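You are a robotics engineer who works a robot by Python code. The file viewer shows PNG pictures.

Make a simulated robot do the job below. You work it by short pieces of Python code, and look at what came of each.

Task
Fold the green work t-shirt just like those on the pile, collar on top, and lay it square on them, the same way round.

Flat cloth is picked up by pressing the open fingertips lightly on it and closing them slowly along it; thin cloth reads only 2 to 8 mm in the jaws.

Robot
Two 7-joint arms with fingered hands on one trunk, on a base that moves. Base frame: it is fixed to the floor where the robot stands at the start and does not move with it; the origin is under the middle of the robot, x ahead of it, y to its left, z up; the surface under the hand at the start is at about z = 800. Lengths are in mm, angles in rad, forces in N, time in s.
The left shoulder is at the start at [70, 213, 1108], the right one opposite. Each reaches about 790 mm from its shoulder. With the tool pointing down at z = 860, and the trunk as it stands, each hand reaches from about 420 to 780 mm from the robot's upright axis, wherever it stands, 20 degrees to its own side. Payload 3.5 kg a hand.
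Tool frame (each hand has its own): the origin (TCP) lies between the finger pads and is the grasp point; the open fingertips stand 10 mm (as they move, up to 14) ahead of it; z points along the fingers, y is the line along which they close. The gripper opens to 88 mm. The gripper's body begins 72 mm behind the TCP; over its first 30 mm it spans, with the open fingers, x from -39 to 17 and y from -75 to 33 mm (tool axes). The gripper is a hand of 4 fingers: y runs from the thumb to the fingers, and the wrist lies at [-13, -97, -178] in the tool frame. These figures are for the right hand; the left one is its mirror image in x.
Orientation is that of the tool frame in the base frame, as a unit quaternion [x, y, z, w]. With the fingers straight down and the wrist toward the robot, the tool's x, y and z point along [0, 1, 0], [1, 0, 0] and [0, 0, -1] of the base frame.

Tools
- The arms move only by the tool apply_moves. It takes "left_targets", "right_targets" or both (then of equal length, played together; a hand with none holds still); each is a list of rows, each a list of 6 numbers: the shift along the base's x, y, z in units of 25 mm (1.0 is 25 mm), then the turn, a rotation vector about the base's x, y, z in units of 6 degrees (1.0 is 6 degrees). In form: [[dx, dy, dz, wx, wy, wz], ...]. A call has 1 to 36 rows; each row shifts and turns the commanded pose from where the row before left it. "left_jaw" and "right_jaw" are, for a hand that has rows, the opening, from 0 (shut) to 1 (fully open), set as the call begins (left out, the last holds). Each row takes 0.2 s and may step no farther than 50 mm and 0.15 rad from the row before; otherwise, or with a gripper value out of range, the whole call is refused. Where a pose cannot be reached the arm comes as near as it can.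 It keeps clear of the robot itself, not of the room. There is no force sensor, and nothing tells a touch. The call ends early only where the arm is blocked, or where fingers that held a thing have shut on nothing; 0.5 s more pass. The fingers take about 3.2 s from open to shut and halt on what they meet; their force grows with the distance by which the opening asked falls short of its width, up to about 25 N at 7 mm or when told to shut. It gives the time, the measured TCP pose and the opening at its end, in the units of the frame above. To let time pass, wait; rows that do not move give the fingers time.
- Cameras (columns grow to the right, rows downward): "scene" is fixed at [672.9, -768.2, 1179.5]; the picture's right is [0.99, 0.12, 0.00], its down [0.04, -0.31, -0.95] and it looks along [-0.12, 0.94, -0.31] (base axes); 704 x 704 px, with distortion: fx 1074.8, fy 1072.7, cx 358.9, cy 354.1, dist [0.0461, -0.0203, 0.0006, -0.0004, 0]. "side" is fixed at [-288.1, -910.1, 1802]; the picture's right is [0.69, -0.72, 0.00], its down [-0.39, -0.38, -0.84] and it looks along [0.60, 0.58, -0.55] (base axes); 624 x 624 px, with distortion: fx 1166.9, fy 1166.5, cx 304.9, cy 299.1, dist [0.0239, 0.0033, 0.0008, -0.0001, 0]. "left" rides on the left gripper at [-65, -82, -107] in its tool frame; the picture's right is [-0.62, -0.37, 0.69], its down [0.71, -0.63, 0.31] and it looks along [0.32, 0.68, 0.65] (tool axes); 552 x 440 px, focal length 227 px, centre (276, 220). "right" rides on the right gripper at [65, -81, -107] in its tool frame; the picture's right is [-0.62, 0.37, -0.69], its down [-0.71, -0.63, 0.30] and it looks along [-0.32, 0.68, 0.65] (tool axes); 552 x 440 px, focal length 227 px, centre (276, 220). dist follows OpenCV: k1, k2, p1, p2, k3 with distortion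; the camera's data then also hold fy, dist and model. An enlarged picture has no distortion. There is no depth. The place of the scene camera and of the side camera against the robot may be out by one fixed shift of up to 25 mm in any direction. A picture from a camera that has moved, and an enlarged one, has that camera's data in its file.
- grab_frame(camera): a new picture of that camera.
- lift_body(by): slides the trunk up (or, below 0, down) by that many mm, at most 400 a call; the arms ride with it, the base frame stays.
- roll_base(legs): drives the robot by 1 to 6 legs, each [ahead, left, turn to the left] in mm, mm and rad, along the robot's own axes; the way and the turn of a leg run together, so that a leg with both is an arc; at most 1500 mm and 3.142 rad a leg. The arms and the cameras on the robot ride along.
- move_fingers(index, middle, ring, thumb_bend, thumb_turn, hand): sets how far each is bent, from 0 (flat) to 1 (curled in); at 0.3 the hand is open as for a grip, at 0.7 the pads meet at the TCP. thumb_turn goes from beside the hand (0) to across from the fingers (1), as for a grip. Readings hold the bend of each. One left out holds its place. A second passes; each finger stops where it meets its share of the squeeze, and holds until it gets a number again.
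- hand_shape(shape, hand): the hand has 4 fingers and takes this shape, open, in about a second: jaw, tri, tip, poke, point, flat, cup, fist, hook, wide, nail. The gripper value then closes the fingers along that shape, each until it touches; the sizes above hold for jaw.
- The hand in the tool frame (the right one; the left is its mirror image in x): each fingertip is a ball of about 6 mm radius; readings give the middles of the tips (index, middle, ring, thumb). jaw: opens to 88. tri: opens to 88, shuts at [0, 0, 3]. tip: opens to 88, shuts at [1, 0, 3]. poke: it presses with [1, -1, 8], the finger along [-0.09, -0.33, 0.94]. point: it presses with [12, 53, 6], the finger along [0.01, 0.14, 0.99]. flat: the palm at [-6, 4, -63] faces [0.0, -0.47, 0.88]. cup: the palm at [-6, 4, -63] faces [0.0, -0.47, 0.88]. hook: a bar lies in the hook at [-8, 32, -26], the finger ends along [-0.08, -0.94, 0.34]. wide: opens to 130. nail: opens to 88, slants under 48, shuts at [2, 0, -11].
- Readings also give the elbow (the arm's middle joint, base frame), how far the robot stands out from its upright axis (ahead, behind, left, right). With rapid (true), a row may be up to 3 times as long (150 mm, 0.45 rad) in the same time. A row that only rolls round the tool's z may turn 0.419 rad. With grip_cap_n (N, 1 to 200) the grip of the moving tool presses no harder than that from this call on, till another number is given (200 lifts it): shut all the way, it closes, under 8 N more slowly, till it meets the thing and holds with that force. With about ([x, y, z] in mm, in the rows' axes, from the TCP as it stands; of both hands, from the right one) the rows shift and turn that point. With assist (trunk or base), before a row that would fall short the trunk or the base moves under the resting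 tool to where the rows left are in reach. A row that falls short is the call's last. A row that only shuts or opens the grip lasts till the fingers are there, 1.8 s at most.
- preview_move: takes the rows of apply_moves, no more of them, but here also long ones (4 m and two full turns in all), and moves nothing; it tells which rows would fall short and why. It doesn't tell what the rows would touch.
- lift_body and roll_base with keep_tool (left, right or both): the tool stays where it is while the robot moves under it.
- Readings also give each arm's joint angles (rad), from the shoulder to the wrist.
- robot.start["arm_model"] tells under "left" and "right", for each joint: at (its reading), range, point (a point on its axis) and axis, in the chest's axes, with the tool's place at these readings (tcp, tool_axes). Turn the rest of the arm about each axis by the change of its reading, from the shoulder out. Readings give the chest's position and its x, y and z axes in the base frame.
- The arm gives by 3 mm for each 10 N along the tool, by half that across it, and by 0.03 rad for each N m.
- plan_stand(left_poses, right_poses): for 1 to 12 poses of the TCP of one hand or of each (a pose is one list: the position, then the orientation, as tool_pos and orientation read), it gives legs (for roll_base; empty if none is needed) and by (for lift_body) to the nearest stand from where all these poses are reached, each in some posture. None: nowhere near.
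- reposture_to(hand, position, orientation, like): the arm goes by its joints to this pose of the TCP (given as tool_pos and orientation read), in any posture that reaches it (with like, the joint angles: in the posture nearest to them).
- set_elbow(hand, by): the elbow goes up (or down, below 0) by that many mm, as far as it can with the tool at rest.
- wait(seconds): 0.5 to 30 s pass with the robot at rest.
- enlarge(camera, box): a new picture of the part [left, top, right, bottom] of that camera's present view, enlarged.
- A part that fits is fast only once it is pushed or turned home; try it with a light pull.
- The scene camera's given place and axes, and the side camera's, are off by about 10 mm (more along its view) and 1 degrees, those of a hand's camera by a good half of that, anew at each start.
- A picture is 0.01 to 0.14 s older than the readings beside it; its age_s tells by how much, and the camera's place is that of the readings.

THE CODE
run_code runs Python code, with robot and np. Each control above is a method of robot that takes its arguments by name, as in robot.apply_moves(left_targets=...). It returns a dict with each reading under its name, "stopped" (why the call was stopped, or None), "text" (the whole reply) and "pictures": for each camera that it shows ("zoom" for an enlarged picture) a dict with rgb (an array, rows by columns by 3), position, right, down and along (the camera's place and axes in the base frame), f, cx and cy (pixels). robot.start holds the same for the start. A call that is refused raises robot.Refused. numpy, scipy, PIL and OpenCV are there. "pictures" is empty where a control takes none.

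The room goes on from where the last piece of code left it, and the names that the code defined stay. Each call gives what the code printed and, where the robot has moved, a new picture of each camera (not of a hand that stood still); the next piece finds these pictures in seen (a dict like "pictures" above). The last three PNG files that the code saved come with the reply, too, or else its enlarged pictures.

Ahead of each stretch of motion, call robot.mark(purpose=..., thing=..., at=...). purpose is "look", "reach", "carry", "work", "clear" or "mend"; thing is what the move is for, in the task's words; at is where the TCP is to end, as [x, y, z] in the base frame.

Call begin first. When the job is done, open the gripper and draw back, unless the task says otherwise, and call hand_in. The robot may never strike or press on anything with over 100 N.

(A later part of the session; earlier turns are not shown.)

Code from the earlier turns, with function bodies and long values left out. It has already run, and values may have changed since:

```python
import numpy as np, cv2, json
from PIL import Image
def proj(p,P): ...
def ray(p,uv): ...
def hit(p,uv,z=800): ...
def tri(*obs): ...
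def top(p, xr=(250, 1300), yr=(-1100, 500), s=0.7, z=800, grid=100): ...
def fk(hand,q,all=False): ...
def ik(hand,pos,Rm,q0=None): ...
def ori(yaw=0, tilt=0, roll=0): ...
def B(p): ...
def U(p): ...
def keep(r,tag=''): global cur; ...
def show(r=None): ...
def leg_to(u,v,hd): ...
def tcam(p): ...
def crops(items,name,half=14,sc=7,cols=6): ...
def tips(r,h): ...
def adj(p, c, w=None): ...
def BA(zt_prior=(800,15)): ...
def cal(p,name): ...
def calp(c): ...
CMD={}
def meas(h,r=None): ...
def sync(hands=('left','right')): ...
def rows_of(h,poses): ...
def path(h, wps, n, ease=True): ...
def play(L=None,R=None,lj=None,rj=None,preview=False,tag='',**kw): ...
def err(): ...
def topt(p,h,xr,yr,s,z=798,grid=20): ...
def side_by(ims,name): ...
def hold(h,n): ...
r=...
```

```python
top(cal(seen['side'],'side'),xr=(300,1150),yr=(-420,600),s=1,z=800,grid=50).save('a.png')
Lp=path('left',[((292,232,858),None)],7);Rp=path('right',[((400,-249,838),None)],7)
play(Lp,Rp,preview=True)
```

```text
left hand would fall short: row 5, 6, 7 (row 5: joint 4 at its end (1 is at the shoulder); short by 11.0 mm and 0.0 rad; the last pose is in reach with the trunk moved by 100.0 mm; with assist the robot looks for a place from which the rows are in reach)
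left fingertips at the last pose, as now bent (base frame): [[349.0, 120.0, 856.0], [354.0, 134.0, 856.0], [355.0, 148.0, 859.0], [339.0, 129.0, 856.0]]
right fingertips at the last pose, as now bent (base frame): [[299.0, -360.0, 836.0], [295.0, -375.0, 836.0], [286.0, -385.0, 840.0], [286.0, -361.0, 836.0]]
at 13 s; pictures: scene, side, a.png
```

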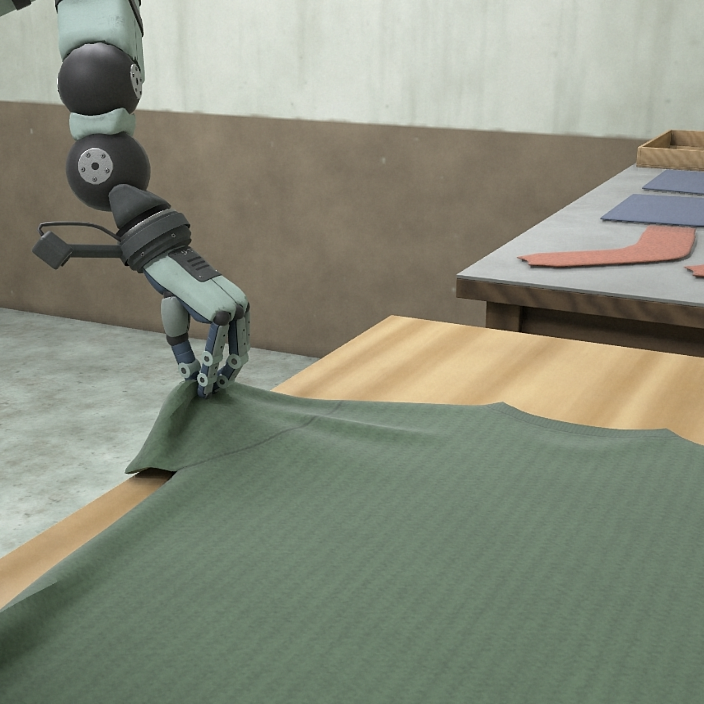

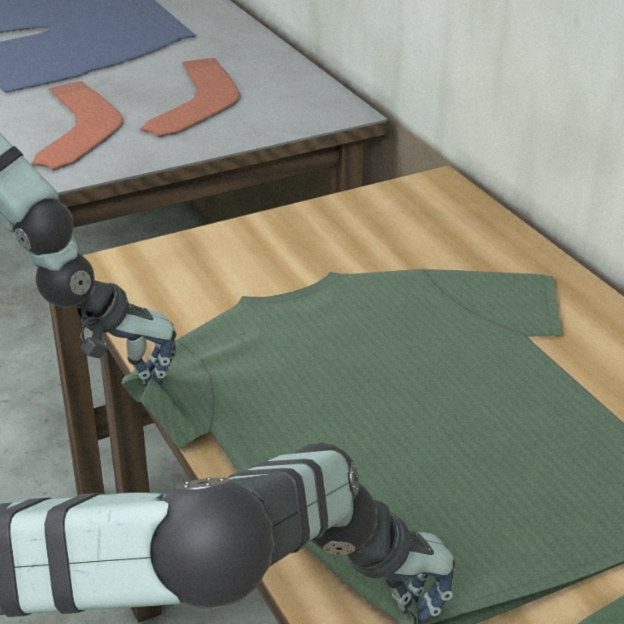

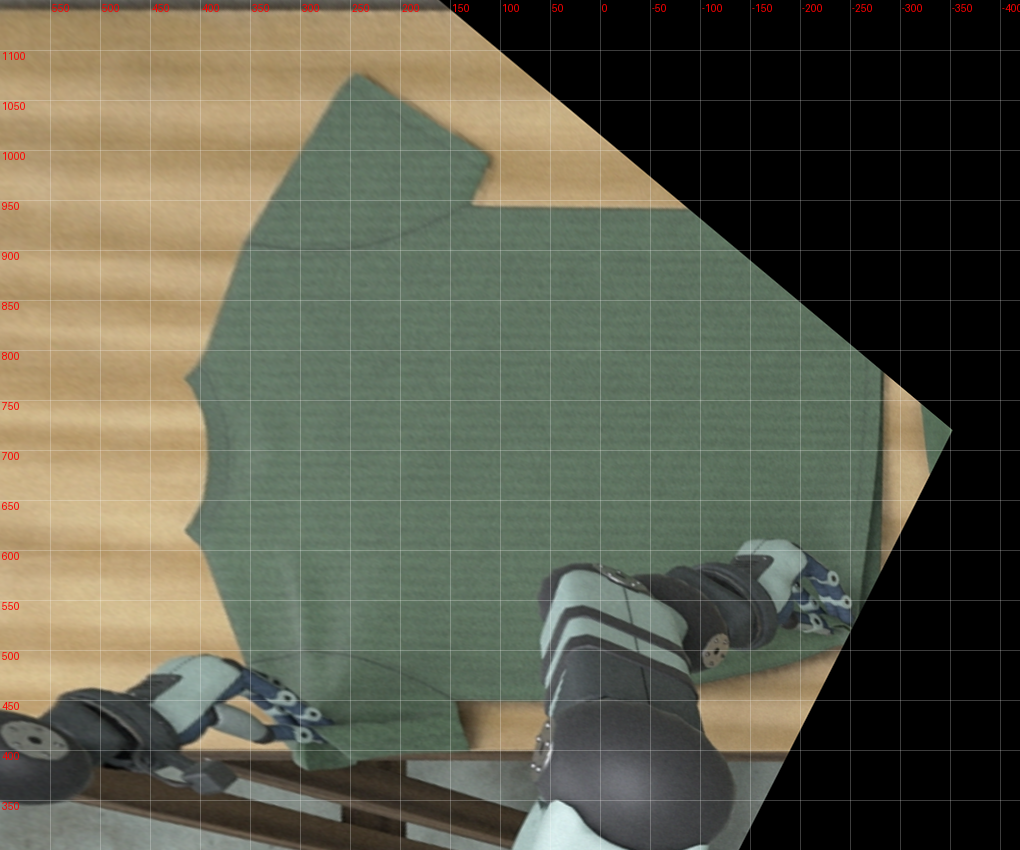

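```python
robot.enlarge(camera='side',box=[370,500,560,624]); robot.enlarge(camera='left',box=[400,0,552,110]); robot.enlarge(camera='side',box=[100,300,260,460])
```

```text
at 13 s; pictures: 031_zoom.png, 032_zoom.png, 033_zoom.png
```

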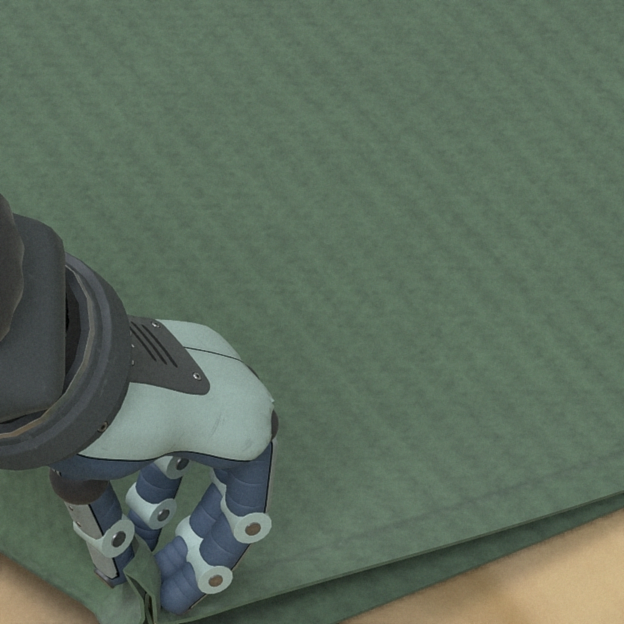

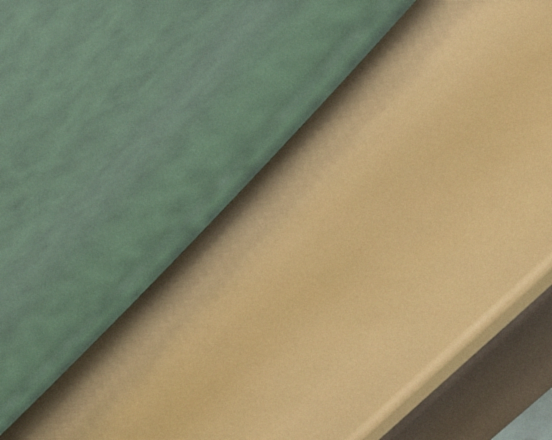

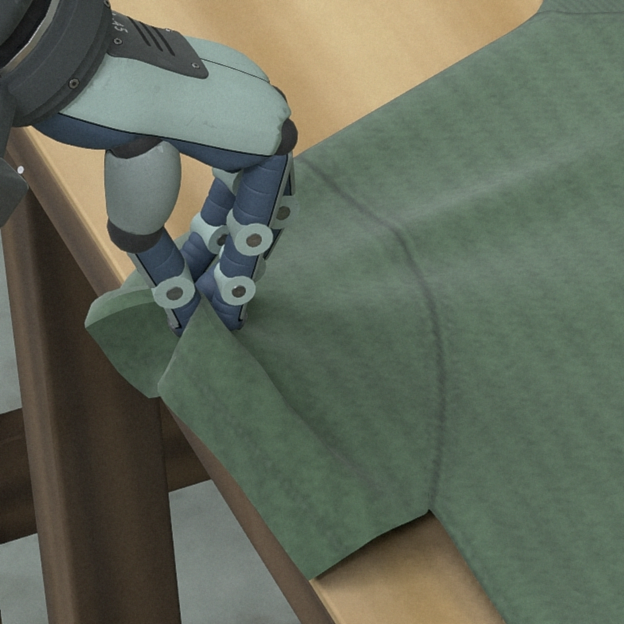

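```python
Lp=path('left',[((298,232,868),ori(0,-22))],7);Rp=path('right',[((404,-249,840),ori(0,-22))],7)
play(Lp,Rp,preview=True)
sv=dict(CMD); CMD['left']=Lp[-1];CMD['right']=Rp[-1]
for tl,tr in ((-30,-50),(-45,-65),(-60,-80)):
    L2=path('left',[((420,232,945),ori(0,tl)),((590,232,840),ori(0,tl))],12);R2=path('right',[((440,-249,865),ori(0,tr*0.8)),((500,-249,830),ori(0,tr))],12)
    CMD.update(sv); print(tl,tr); play(Lp+L2,Rp+R2,preview=True); CMD['left']=Lp[-1];CMD['right']=Rp[-1]
CMD.update(sv)
```

```text
every row is in reach
left fingertips at the last pose, as now bent (base frame): [[354.0, 119.0, 866.0], [358.0, 132.0, 866.0], [361.0, 146.0, 870.0], [345.0, 127.0, 870.0]]
right fingertips at the last pose, as now bent (base frame): [[301.0, -361.0, 837.0], [297.0, -376.0, 837.0], [290.0, -387.0, 842.0], [289.0, -362.0, 841.0]]
-30 -50
every row is in reach
left fingertips at the last pose, as now bent (base frame): [[629.0, 24.0, 838.0], [634.0, 37.0, 838.0], [637.0, 50.0, 842.0], [621.0, 32.0, 844.0]]
right fingertips at the last pose, as now bent (base frame): [[390.0, -391.0, 827.0], [385.0, -406.0, 826.0], [381.0, -418.0, 833.0], [381.0, -394.0, 836.0]]
-45 -65
left hand would fall short: row 18, 19 (row 18: the arm is stretched; short by 35.0 mm and 0.0 rad; no clear posture reaches the last pose from here; it does with the base 100.0 mm ahead and 0.0 to the left; it does with the tool turned by [-0.175, -0.489, 0.0] rad about the base axes; with assist the robot looks for a place from which the rows are in reach)
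right hand would fall short: row 18, 19 (row 18: the arm is stretched; short by 10.0 mm and 0.035 rad; no clear posture reaches the last pose from here; it does with the base 100.0 mm ahead and 0.0 to the left; it does with the tool turned by [0.035, -0.401, -0.332] rad about the base axes; with assist the robot looks for a place from which the rows are in reach)
left fingertips at the last pose, as now bent (base frame): [[629.0, 24.0, 838.0], [633.0, 37.0, 838.0], [638.0, 51.0, 842.0], [622.0, 32.0, 846.0]]
right fingertips at the last pose, as now bent (base frame): [[389.0, -391.0, 828.0], [384.0, -405.0, 827.0], [381.0, -418.0, 833.0], [382.0, -394.0, 838.0]]
-60 -80
left hand would fall short: row 16, 17, 18, 19 (row 16: the arm is stretched; short by 11.0 mm and 0.0 rad; no clear posture reaches the last pose from here; it does with the base 200.0 mm ahead and 0.0 to the left; with assist the robot looks for a place from which the rows are in reach)
right hand would fall short: row 16, 17, 18, 19 (row 16: the arm is stretched; short by 8.0 mm and 0.035 rad; no clear posture reaches the last pose from here; it does with the base 100.0 mm ahead and 0.0 to the left and the trunk moved by -150.0; with assist the robot looks for a place from which the rows are in reach)
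left fingertips at the last pose, as now bent (base frame): [[628.0, 24.0, 838.0], [632.0, 37.0, 838.0], [638.0, 50.0, 842.0], [624.0, 31.0, 848.0]]
right fingertips at the last pose, as now bent (base frame): [[387.0, -391.0, 828.0], [383.0, -405.0, 827.0], [381.0, -418.0, 833.0], [384.0, -395.0, 840.0]]
at 13 s; pictures: scene, side
```

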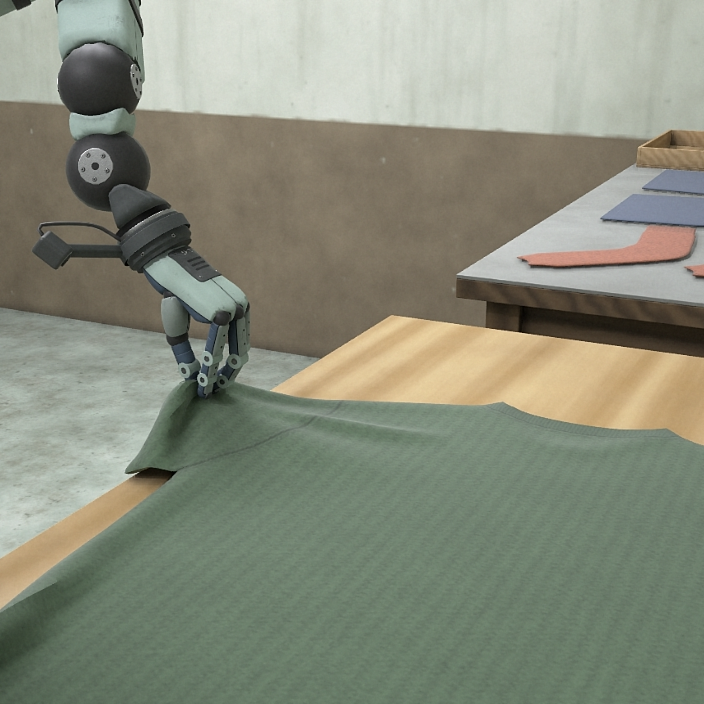

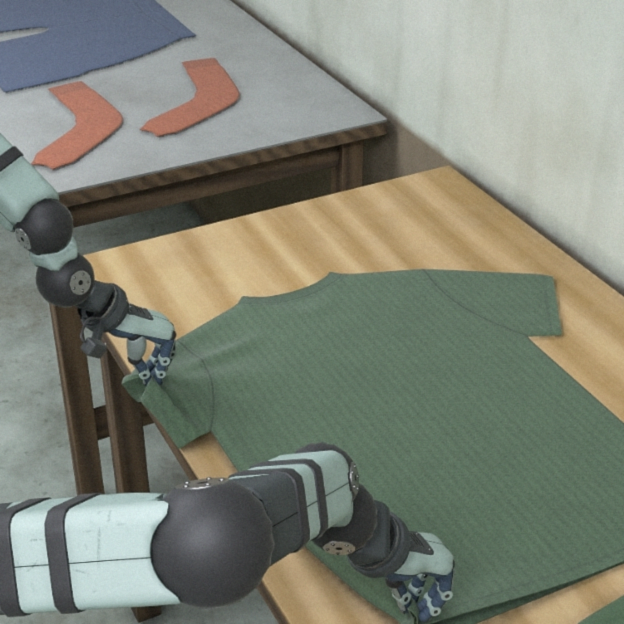

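```python
Lp=path('left',[((302,232,868),ori(0,-22))],8);Rp=path('right',[((408,-249,840),ori(0,-22))],8)
r=play(Lp,Rp,tag='drag'); err()
top(cal(robot.grab_frame(camera='side')['pictures']['side'],'side'),xr=(250,1100),yr=(-420,600),s=1,z=800,grid=50).save('a.png')
```

```text
left pos [299.4 231.6 869.6] off [-2.6 -0.4  1.6] rot [ 0.19 -0.15  0.23] w 0.0 tipz [859.9 860.7 864.1 864.6] bend [0.7, 0.71, 0.72, 0.68, 1.0]
  right pos [ 404.8 -248.1  841.9] off [-3.2  0.9  1.9] rot [-0.06 -0.11  0.28] w 0.0 tipz [831.4 831.8 836.5 834.9] bend [0.69, 0.7, 0.72, 0.7, 1.0]
at 15 s; pictures: scene, right, left, side, a.png
```

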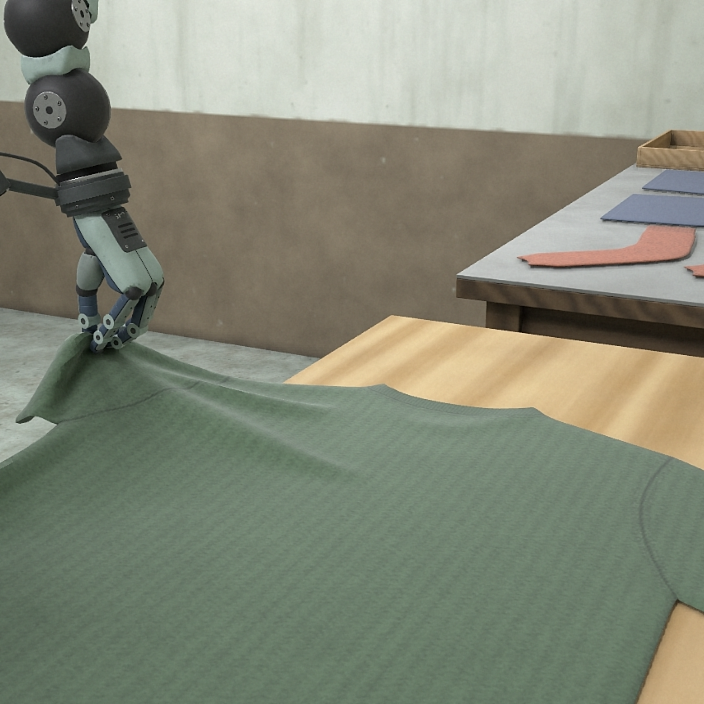

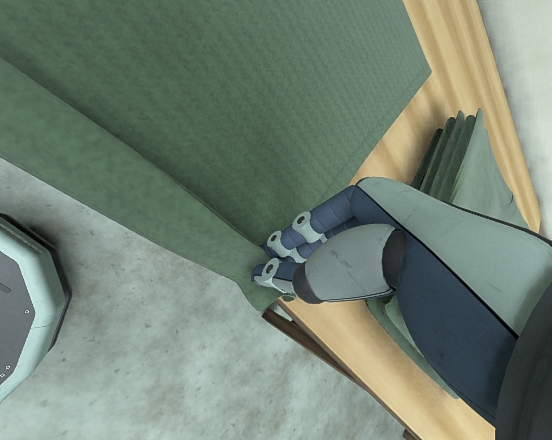

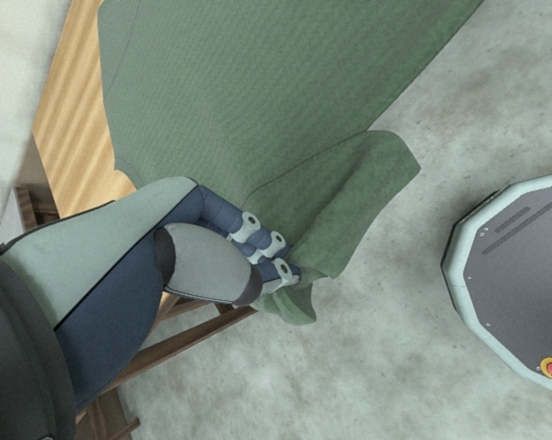

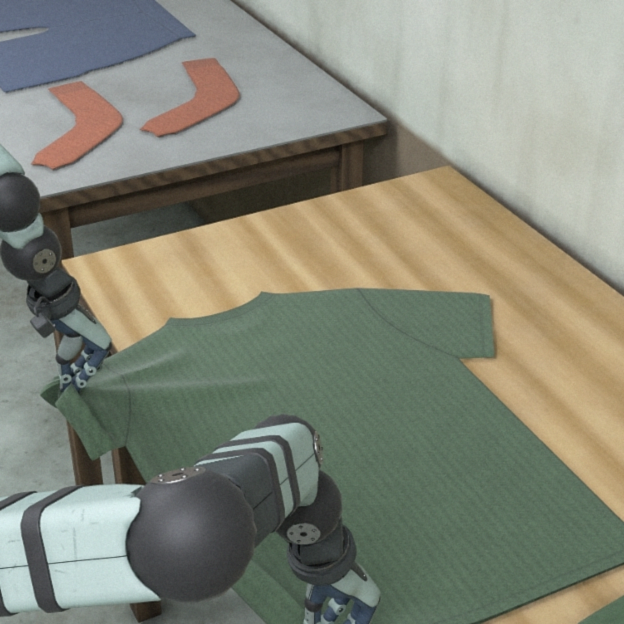

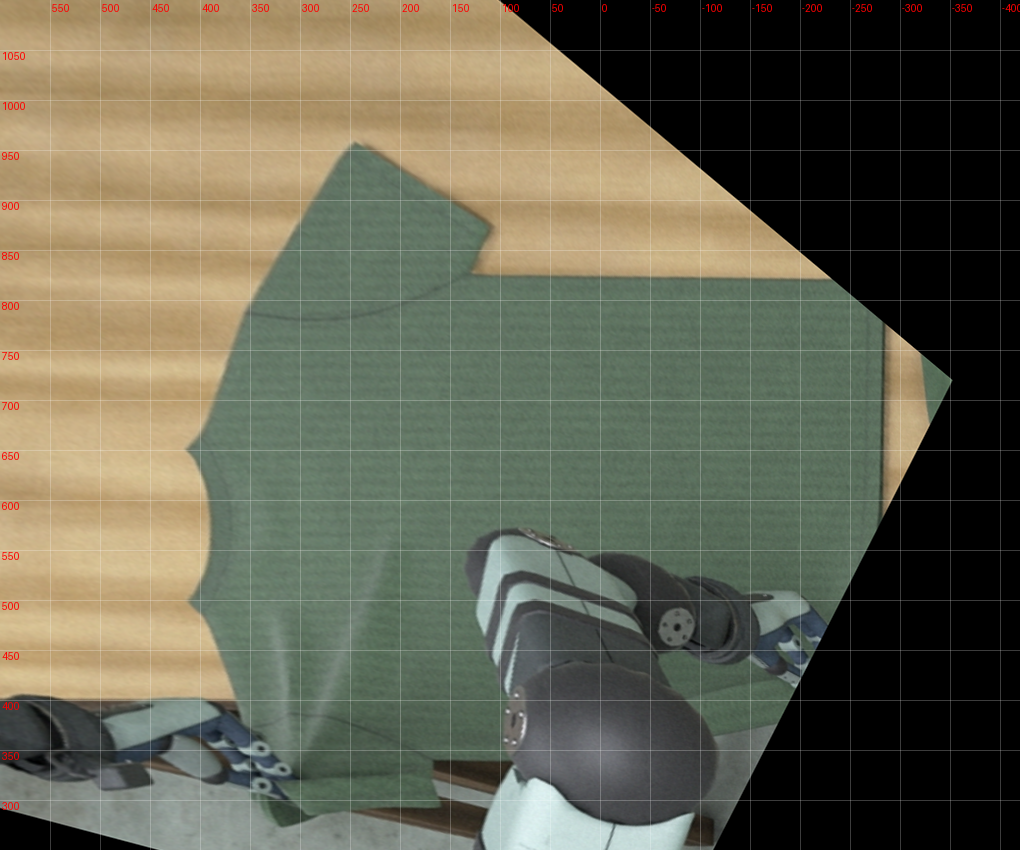

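```python
robot.mark(purpose='work',thing='fold the near side of the green work t-shirt',at=B([564,232,845]).tolist())
Lp=path('left',[((355,232,918),ori(0,-36)),((440,232,944),ori(0,-50))],9);Rp=path('right',[((422,-249,846),ori(0,-38)),((444,-249,850),ori(0,-55))],9)
pv=play(Lp,Rp,preview=True)
if 'every row' in pv['text']:
    r=play(Lp,Rp,tag='up'); err(); show()
```

```text
every row is in reach
left fingertips at the last pose, as now bent (base frame): [[486.0, 73.0, 943.0], [491.0, 86.0, 942.0], [496.0, 99.0, 946.0], [481.0, 80.0, 951.0]]
right fingertips at the last pose, as now bent (base frame): [[336.0, -373.0, 847.0], [332.0, -387.0, 847.0], [328.0, -400.0, 853.0], [328.0, -376.0, 857.0]]
  left pos [438.  232.6 945.3] off [-2.   0.6  1.3] rot [0.3  0.02 0.17] w 0.0 tipz [936.2 936.8 940.4 945. ] bend [0.7, 0.71, 0.72, 0.68, 1.0]
  right pos [ 440.8 -249.2  850.7] off [-3.2 -0.2  0.7] rot [ 0.04 -0.14  0.19] w 0.0 tipz [840.4 840.7 846.1 850.8] bend [0.69, 0.7, 0.72, 0.7, 1.0]
t 18.2 stopped None base uv [-62.  -4.] hd -0.3 chest z 1108.3 out [650.0, 260.0, 320.0, 310.0]
  left [438.  232.6 945.3] zdir [-0.766  0.001 -0.643] ydir [ 0.643  0.006 -0.766] w 0.0 q [2.197, 0.169, 0.33, 1.194, 0.897, -1.126, -0.695]
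  right [ 440.8 -249.2  850.7] zdir [-0.818 -0.002 -0.576] ydir [ 0.576  0.003 -0.818] w 0.0 q [1.85, 0.148, 0.442, 0.88, 1.127, -1.075, -0.939]
at 18 s; pictures: scene, right, left, side
```

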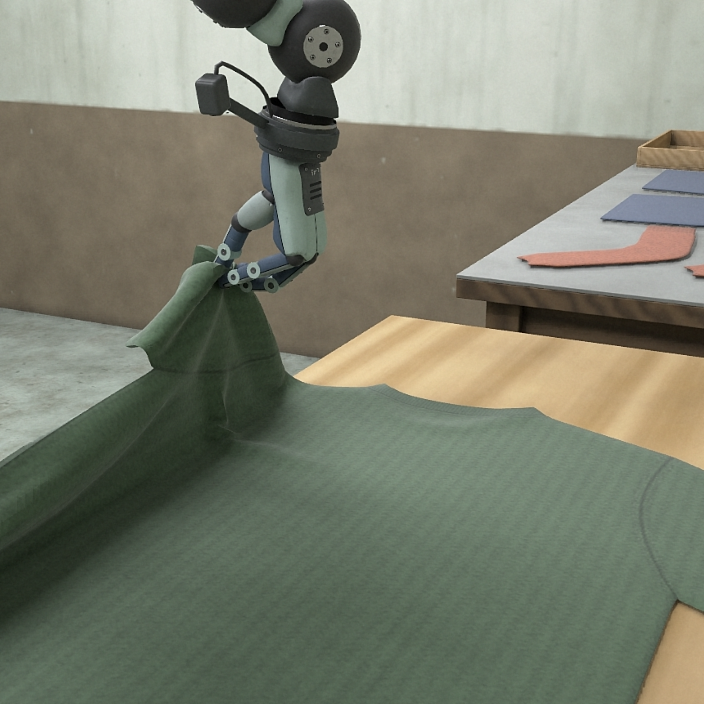

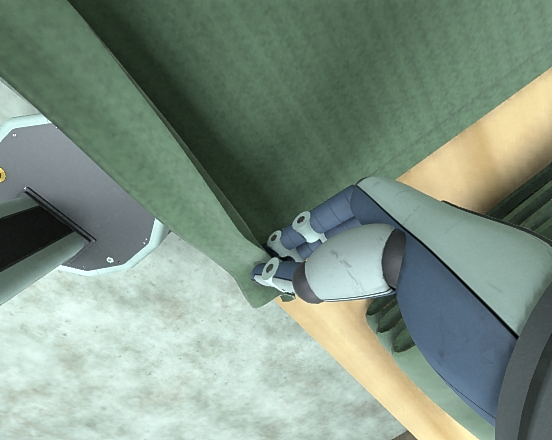

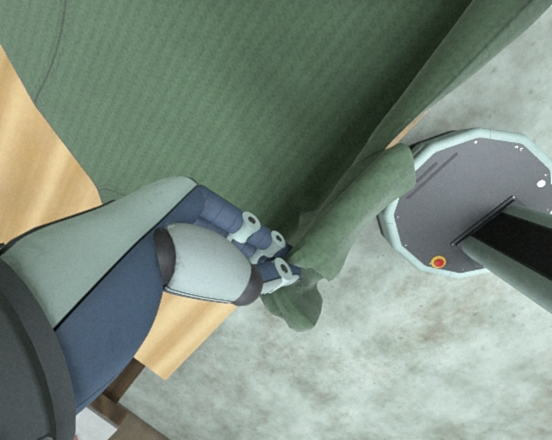

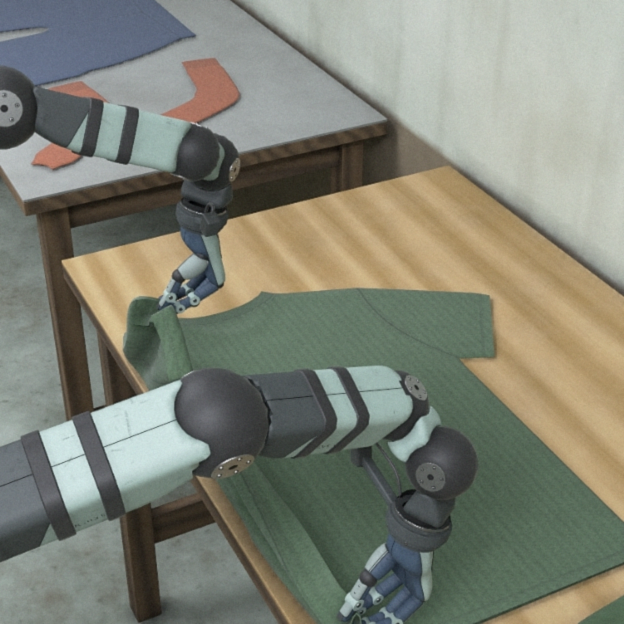

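```python
pl=cal(seen['left'],'left');pr=cal(seen['right'],'right')
print(tri((pl,(455,243)),(pr,(24,189))),tri((pl,(513,197)),(pr,(92,240))),tri((pl,(438,262)),(pr,(0,175))))
before={h:meas(h) for h in CMD}
r=keep(robot.roll_base(legs=[leg_to(115,-4,0)],keep_tool='both'),'base2'); show(); err()
```

```text
(array([-90.34682746,  94.68086253, 292.72929026]), [np.float64(2.288898677577977), np.float64(2.2888986775779276)]) (array([ -94.81817315, -112.09040685,  282.30826834]), [np.float64(3.340921161597404), np.float64(3.34092116159744)]) (array([-141.63927204,  176.00444279,  245.65863392]), [np.float64(1.6975205786774301), np.float64(1.6975205786772969)])
t 23.2 stopped None base uv [124.  -6.] hd 0.4 chest z 1107.7 out [470.0, 260.0, 440.0, 480.0]
  left [441.1 233.2 946. ] zdir [-0.767 -0.    -0.642] ydir [ 0.642  0.005 -0.767] w 0.0 q [2.58, 0.611, 0.539, 2.133, 0.995, -0.707, -0.358]
  right [ 445.2 -248.2  850.9] zdir [-0.817 -0.003 -0.577] ydir [ 0.577  0.002 -0.817] w 0.0 q [2.086, 0.764, 0.813, 2.0, 1.216, -0.456, -0.471]
  left pos [441.1 233.2 946. ] off [1.1 1.2 2. ] rot [0.21 0.08 0.21] w 0.0 tipz [936.9 937.5 941.  945.7] bend [0.7, 0.71, 0.72, 0.68, 1.0]
  right pos [ 445.2 -248.2  850.9] off [1.2 0.8 0.9] rot [-0.02 -0.22  0.22] w 0.0 tipz [840.6 840.9 846.3 851. ] bend [0.69, 0.7, 0.72, 0.7, 1.0]
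at 23 s; pictures: scene, right, left, side
```

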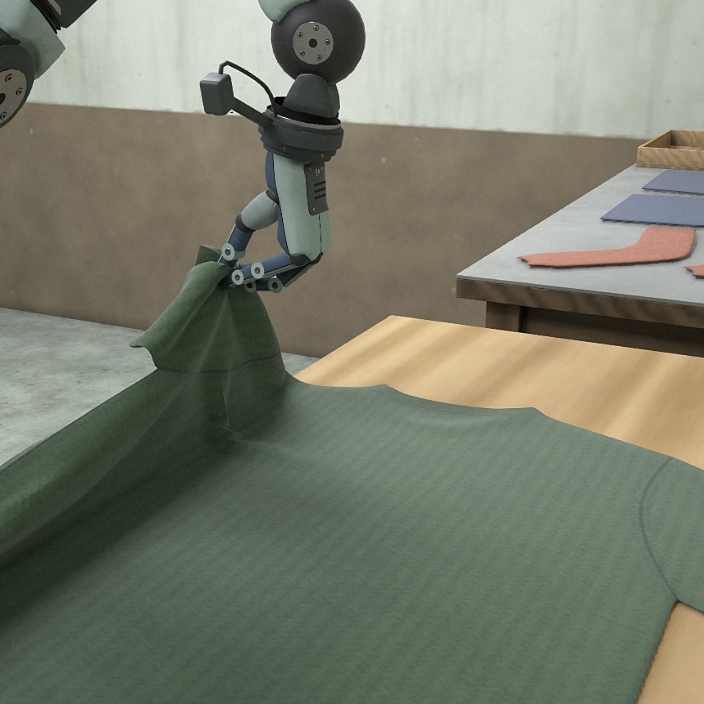

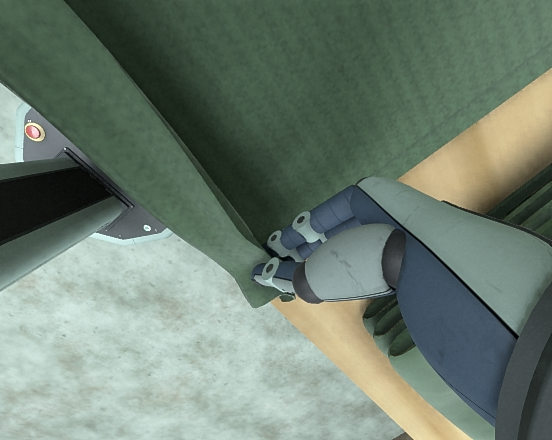

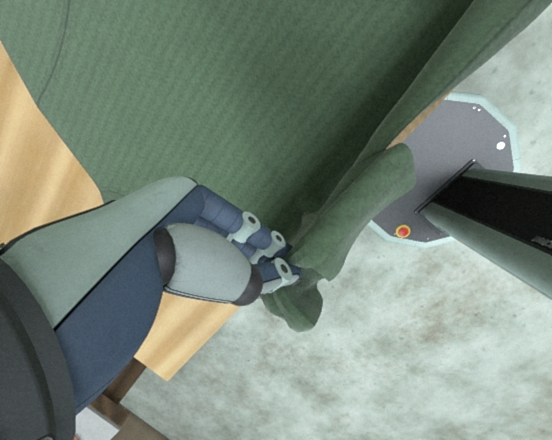

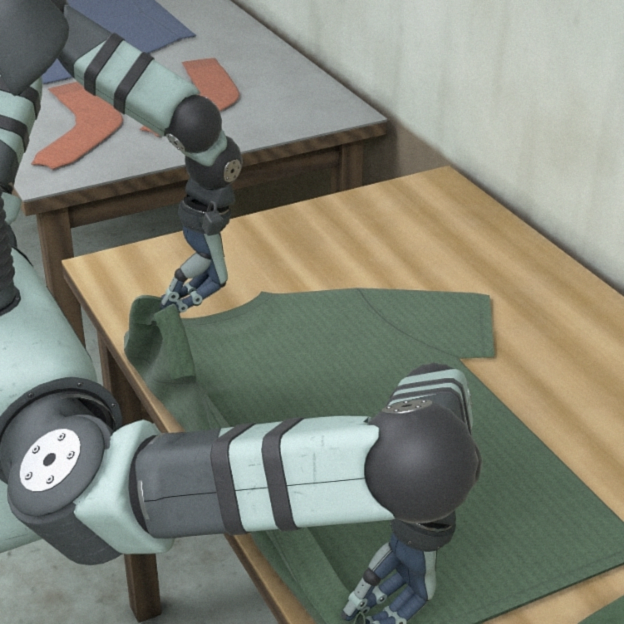

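```python
sync()
Lp=path('left',[((510,233,918),ori(0,-66)),((562,233,856),ori(0,-80))],9);Rp=path('right',[((456,-248,852),ori(0,-72)),((466,-248,849),ori(0,-85))],9)
pv=play(Lp,Rp,preview=True)
if 'every row' in pv['text']:
    r=play(Lp,Rp,tag='over'); err(); show()
```

```text
every row is in reach
left fingertips at the last pose, as now bent (base frame): [[603.0, 34.0, 854.0], [607.0, 47.0, 854.0], [614.0, 59.0, 857.0], [602.0, 39.0, 865.0]]
right fingertips at the last pose, as now bent (base frame): [[359.0, -379.0, 846.0], [354.0, -394.0, 846.0], [353.0, -408.0, 851.0], [357.0, -385.0, 858.0]]
  left pos [561.6 233.4 856. ] off [-0.4  0.4  0. ] rot [-0.03  0.05  0.1 ] w 0.0 tipz [848.4 848.6 851.3 859.2] bend [0.7, 0.72, 0.72, 0.68, 1.0]
  right pos [ 467.  -248.   849.2] off [1.  0.  0.2] rot [ 0.02  0.   -0.02] w 0.0 tipz [838.4 840.4 845.  850.8] bend [0.69, 0.7, 0.72, 0.7, 1.0]
t 26.4 stopped None base uv [124.  -6.] hd 0.4 chest z 1107.2 out [660.0, 260.0, 300.0, 330.0]
  left [561.6 233.4 856. ] zdir [-0.985 -0.002 -0.173] ydir [ 0.173 -0.    -0.985] w 0.0 q [1.758, -0.049, -0.038, 0.873, 0.757, -1.656, -0.763]
  right [ 467.  -248.   849.2] zdir [-0.996  0.    -0.087] ydir [ 0.087  0.    -0.996] w 0.0 q [1.874, 0.209, 0.375, 1.347, 1.225, -1.218, -0.929]
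at 27 s; pictures: scene, right, left, side
```

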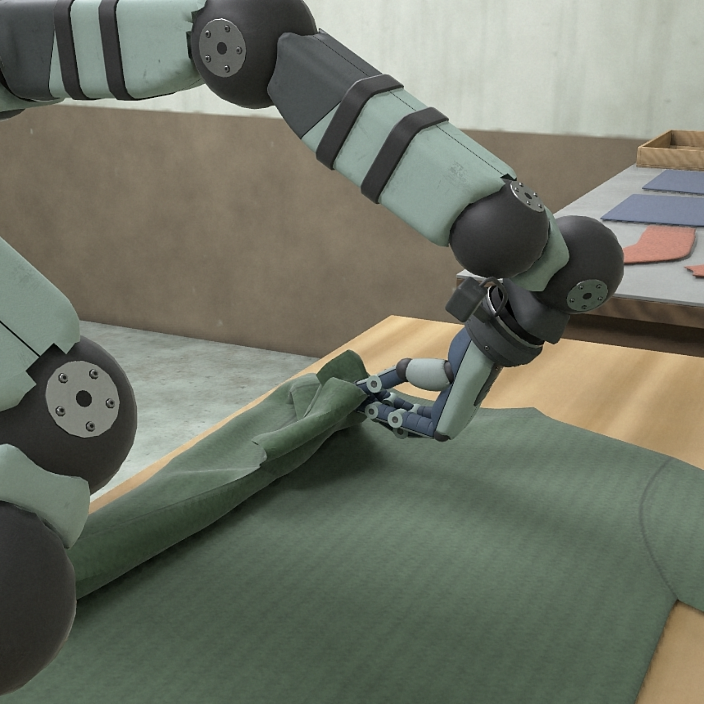

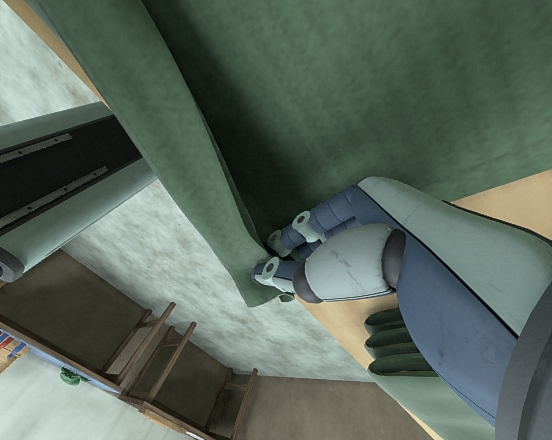

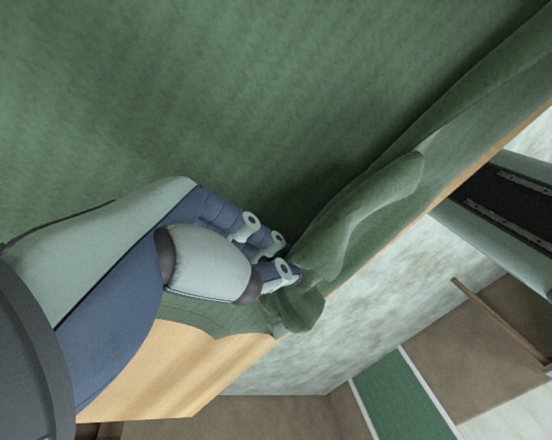

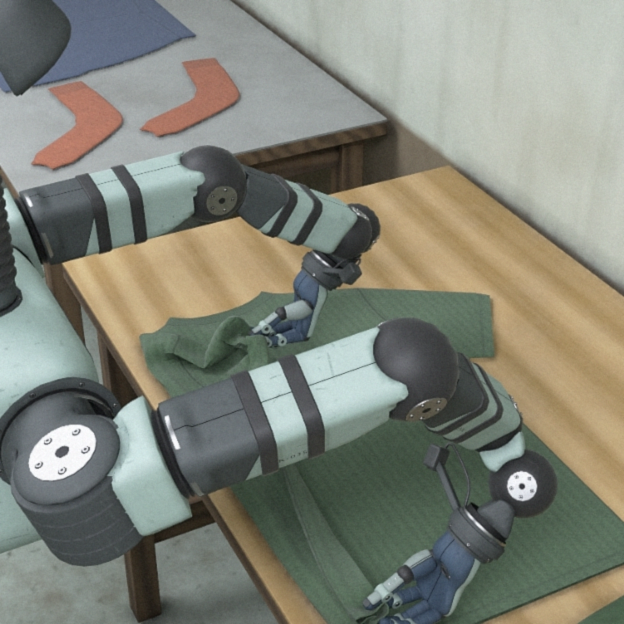

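```python
top(cal(seen['side'],'side'),xr=(350,1000),yr=(-350,500),s=1.2,z=805,grid=50).save('a.png')
za=robot.enlarge(camera='side',box=[200,420,460,624])['pictures']['zoom']; zb=robot.enlarge(camera='side',box=[120,270,320,420])['pictures']['zoom']
zc=robot.enlarge(camera='scene',box=[60,310,460,620])['pictures']['zoom']
side_by([Image.fromarray(za['rgb']),Image.fromarray(zb['rgb'])],'b.png'); Image.fromarray(zc['rgb']).save('c.png')
```

```text
at 27 s; pictures: a.png, b.png, c.png
```

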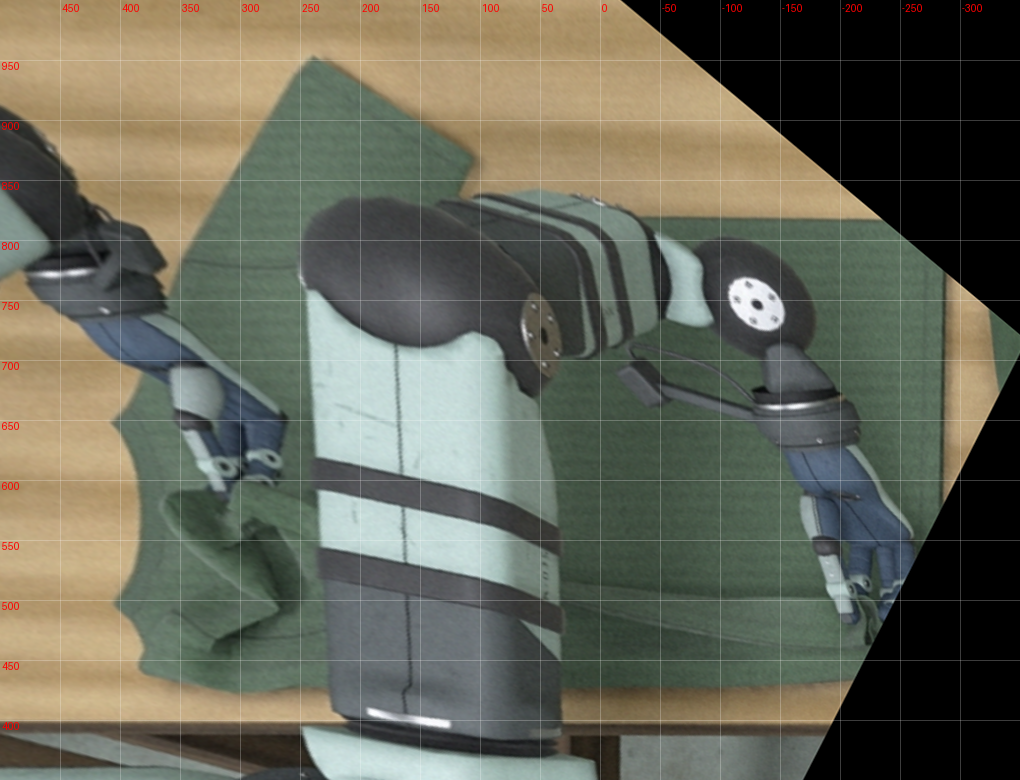

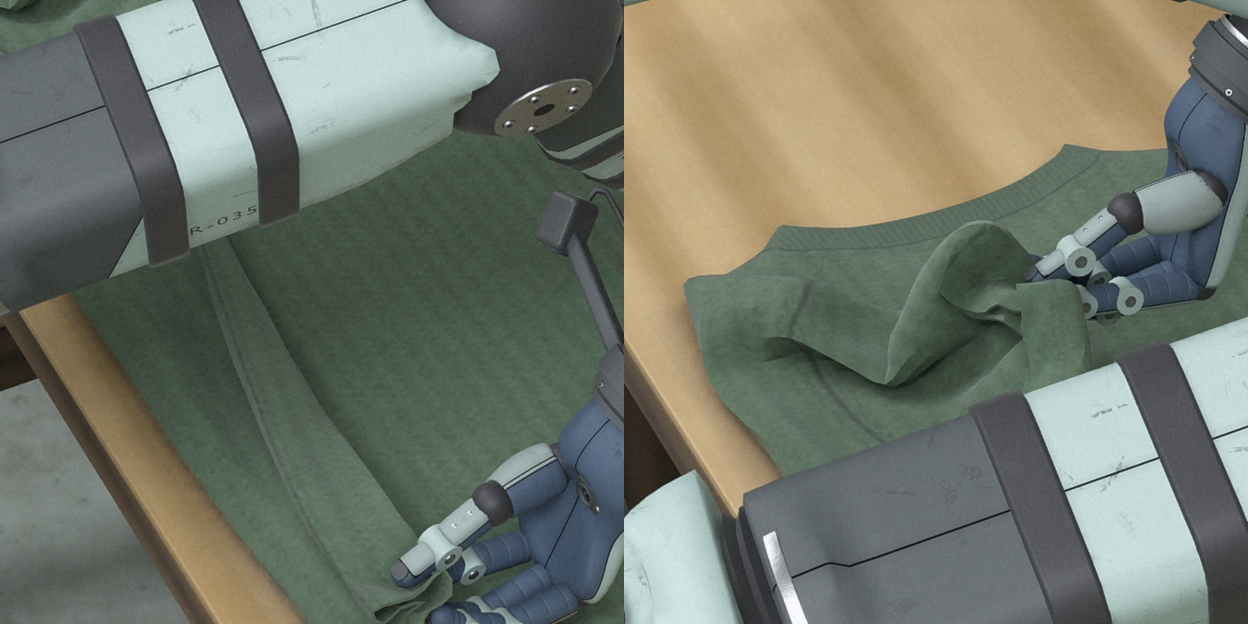

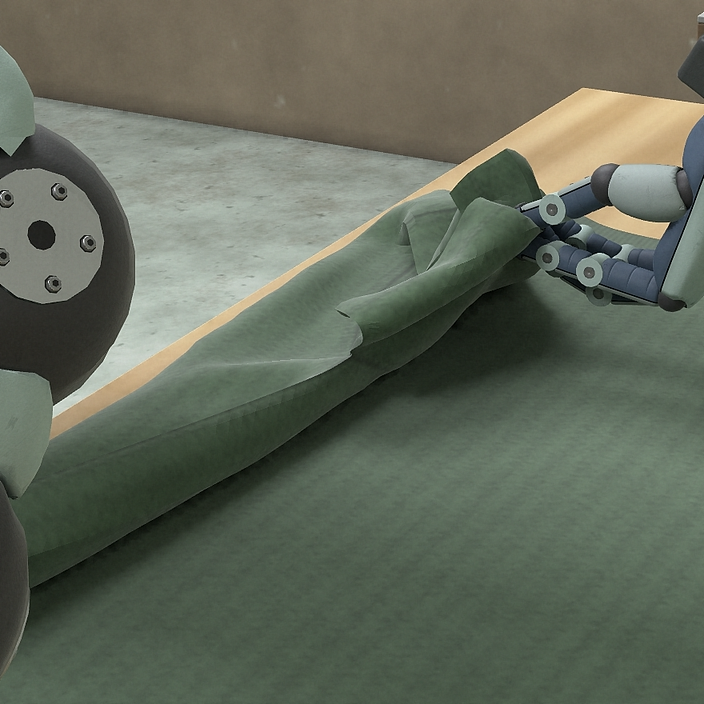

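```python
Lp=path('left',[((576,233,852),ori(0,-86))],3);Rp=path('right',[((480,-248,851),ori(0,-90))],3)
r=play(Lp,Rp,tag='over2'); err()
robot.mark(purpose='clear',thing='near flap of the green work t-shirt',at=B([650,233,900]).tolist())
r=play(hold('left',3),hold('right',3),lj=0.35,rj=0.35,tag='open'); err()
za=robot.enlarge(camera='side',box=[200,420,460,624])['pictures']['zoom']; zb=robot.enlarge(camera='side',box=[120,270,320,420])['pictures']['zoom']
side_by([Image.fromarray(za['rgb']),Image.fromarray(zb['rgb'])],'b.png')
```

```text
left pos [575.4 233.5 852. ] off [-0.6  0.5  0. ] rot [-0.13 -0.09  0.11] w 0.0 tipz [844.8 844.9 847.2 855.7] bend [0.7, 0.72, 0.72, 0.68, 1.0]
  right pos [ 480.7 -247.   851.2] off [0.7 1.  0.2] rot [-0.09 -0.13 -0.11] w 0.0 tipz [840.7 842.7 847.  853.1] bend [0.69, 0.7, 0.72, 0.7, 1.0]
  left pos [575.5 233.4 852. ] off [-0.5  0.4  0. ] rot [-0.04  0.04  0.11] w 31.9 tipz [825.5 824.7 823.6 867.8] bend [0.56, 0.56, 0.56, 0.55, 1.0]
  right pos [ 480.7 -247.1  851.2] off [0.7 0.9 0.2] rot [-0.16 -0.08 -0.05] w 30.1 tipz [823.9 824.  823.2 866.6] bend [0.56, 0.56, 0.56, 0.56, 1.0]
at 30 s; pictures: scene, right, left, side, b.png
```

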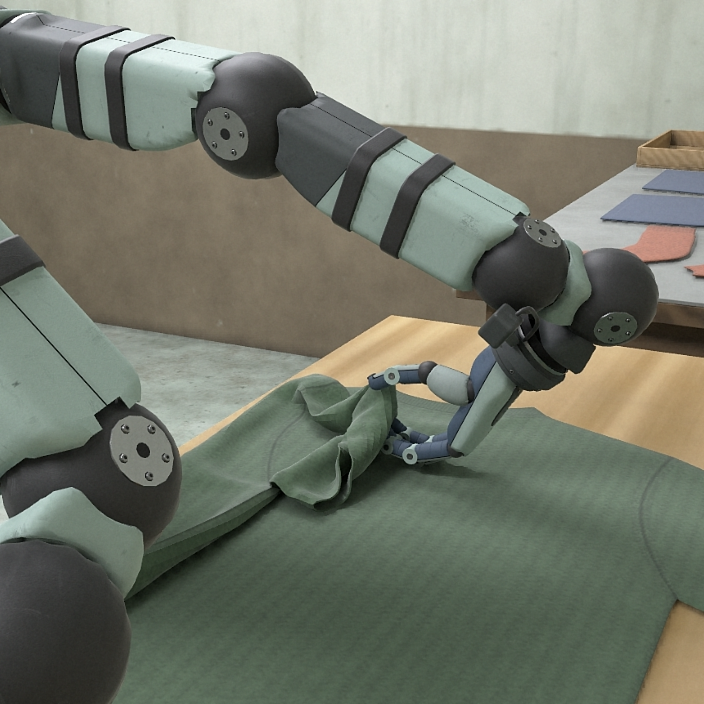

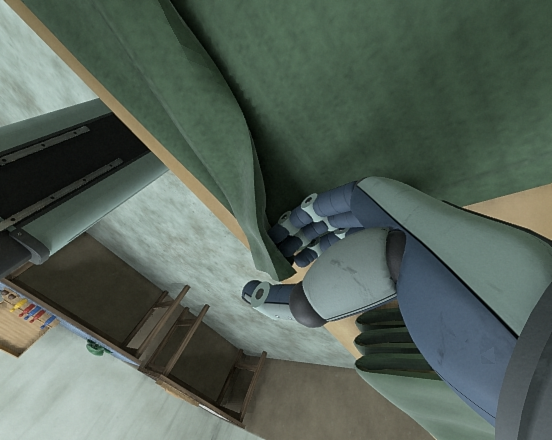

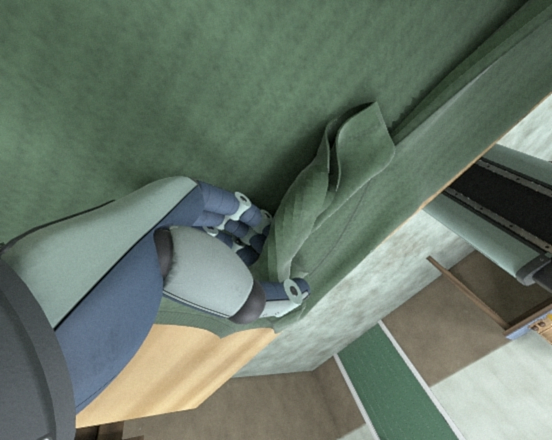

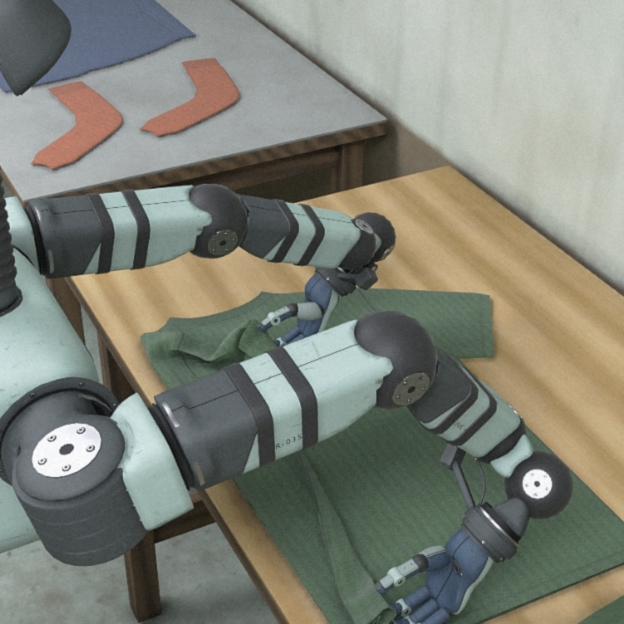

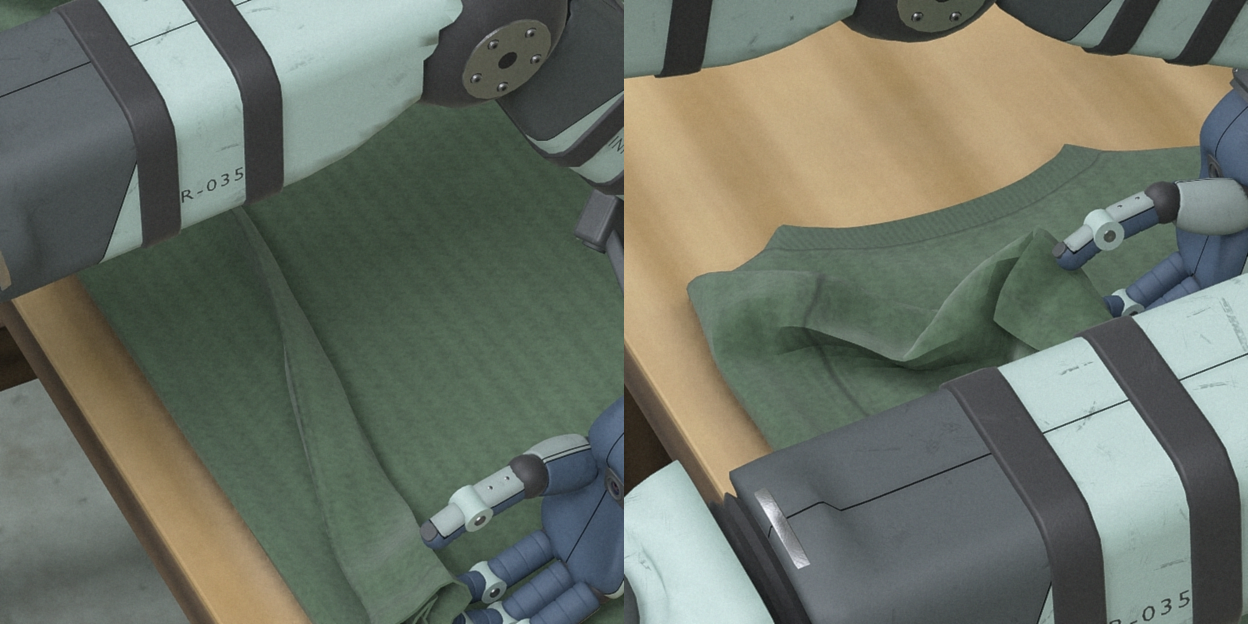

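```python
Lp=path('left',[((606,233,858),ori(0,-72)),((650,233,900),ori(0,-15))],11);Rp=path('right',[((515,-248,856),ori(0,-78)),((570,-248,900),ori(0,-15))],11)
pv=play(Lp,Rp,preview=True)
if 'every row' in pv['text']:
    r=play(Lp,Rp,tag='away'); err()
    top(cal(robot.grab_frame(camera='side')['pictures']['side'],'side'),xr=(350,1000),yr=(-350,500),s=1.2,z=805,grid=50).save('a.png')
```

```text
every row is in reach
left fingertips at the last pose, as now bent (base frame): [[707.0, -2.0, 891.0], [711.0, 11.0, 891.0], [717.0, 24.0, 893.0], [669.0, 16.0, 903.0]]
right fingertips at the last pose, as now bent (base frame): [[479.0, -421.0, 891.0], [475.0, -435.0, 892.0], [472.0, -448.0, 895.0], [438.0, -413.0, 903.0]]
Traceback (most recent call last):
  File "code28", line 5, in <module>
    r=play(Lp,Rp,tag='away'); err()
  File "code13", line 34, in play
    r=keep(robot.apply_moves(**a,**kw),tag)
           ~~~~~~~~~~~~~~~~~^^^^^^^^^^
Refused: row 5 steps farther than a row can; nothing moved
at 30 s; pictures: scene, side
```

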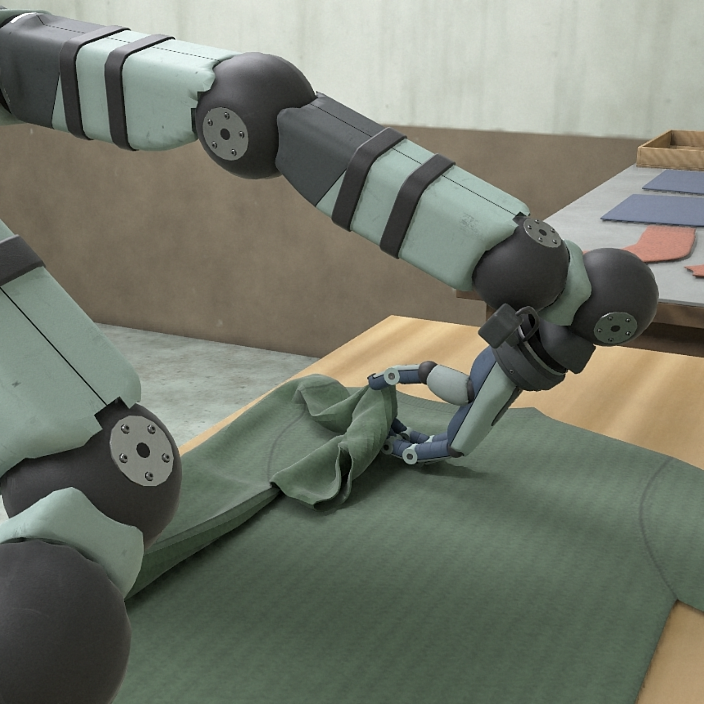

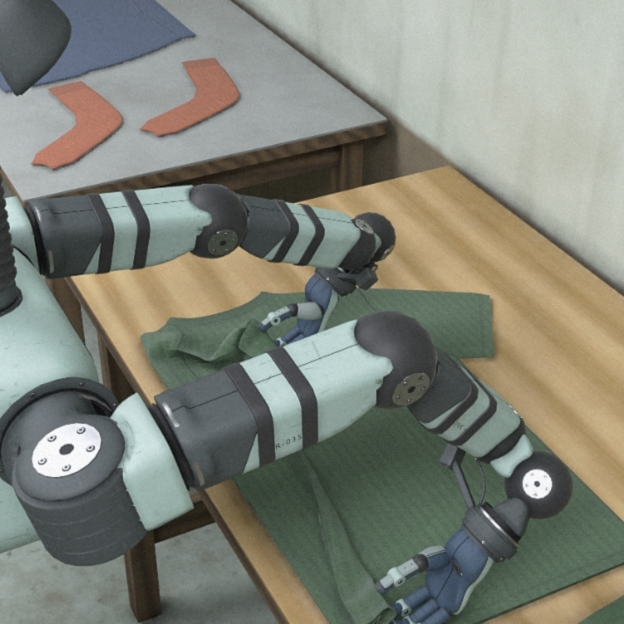

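```python
def okrows(h,P):
    a=np.array(rows_of(h,P)); return np.linalg.norm(a[:,:3],axis=1).max()*25<48 and np.linalg.norm(a[:,3:],axis=1).max()*np.radians(6)<0.145
def both(lw=None,rw=None,n=4):
    while True:
        L=path('left',lw,n) if lw else None; R=path('right',rw,n) if rw else None
        if (L is None or okrows('left',L)) and (R is None or okrows('right',R)): return L,R
        n+=1
Lp,Rp=both([((606,233,858),ori(0,-72)),((650,233,900),ori(0,-15))],[((515,-248,856),ori(0,-78)),((570,-248,900),ori(0,-15))],11)
r=play(Lp,Rp,tag='away'); err()
def sidetop(name='a.png',z=805,xr=(350,1000),yr=(-350,500),s=1.2):
    top(cal(robot.grab_frame(camera='side')['pictures']['side'],'side'),xr=xr,yr=yr,s=s,z=z,grid=50).save(name)
sidetop()
```

```text
left pos [648.4 232.8 899.6] off [-1.6 -0.2 -0.4] rot [-0.18  0.22 -0.2 ] w 31.9 tipz [885.6 884.9 887.3 897.2] bend [0.56, 0.56, 0.56, 0.55, 1.0]
  right pos [ 570.5 -247.1  900.3] off [0.5 0.9 0.3] rot [-0.1   0.06  0.21] w 30.1 tipz [885.3 885.5 888.7 897.4] bend [0.56, 0.56, 0.56, 0.56, 1.0]
at 33 s; pictures: scene, right, left, side, a.png
```

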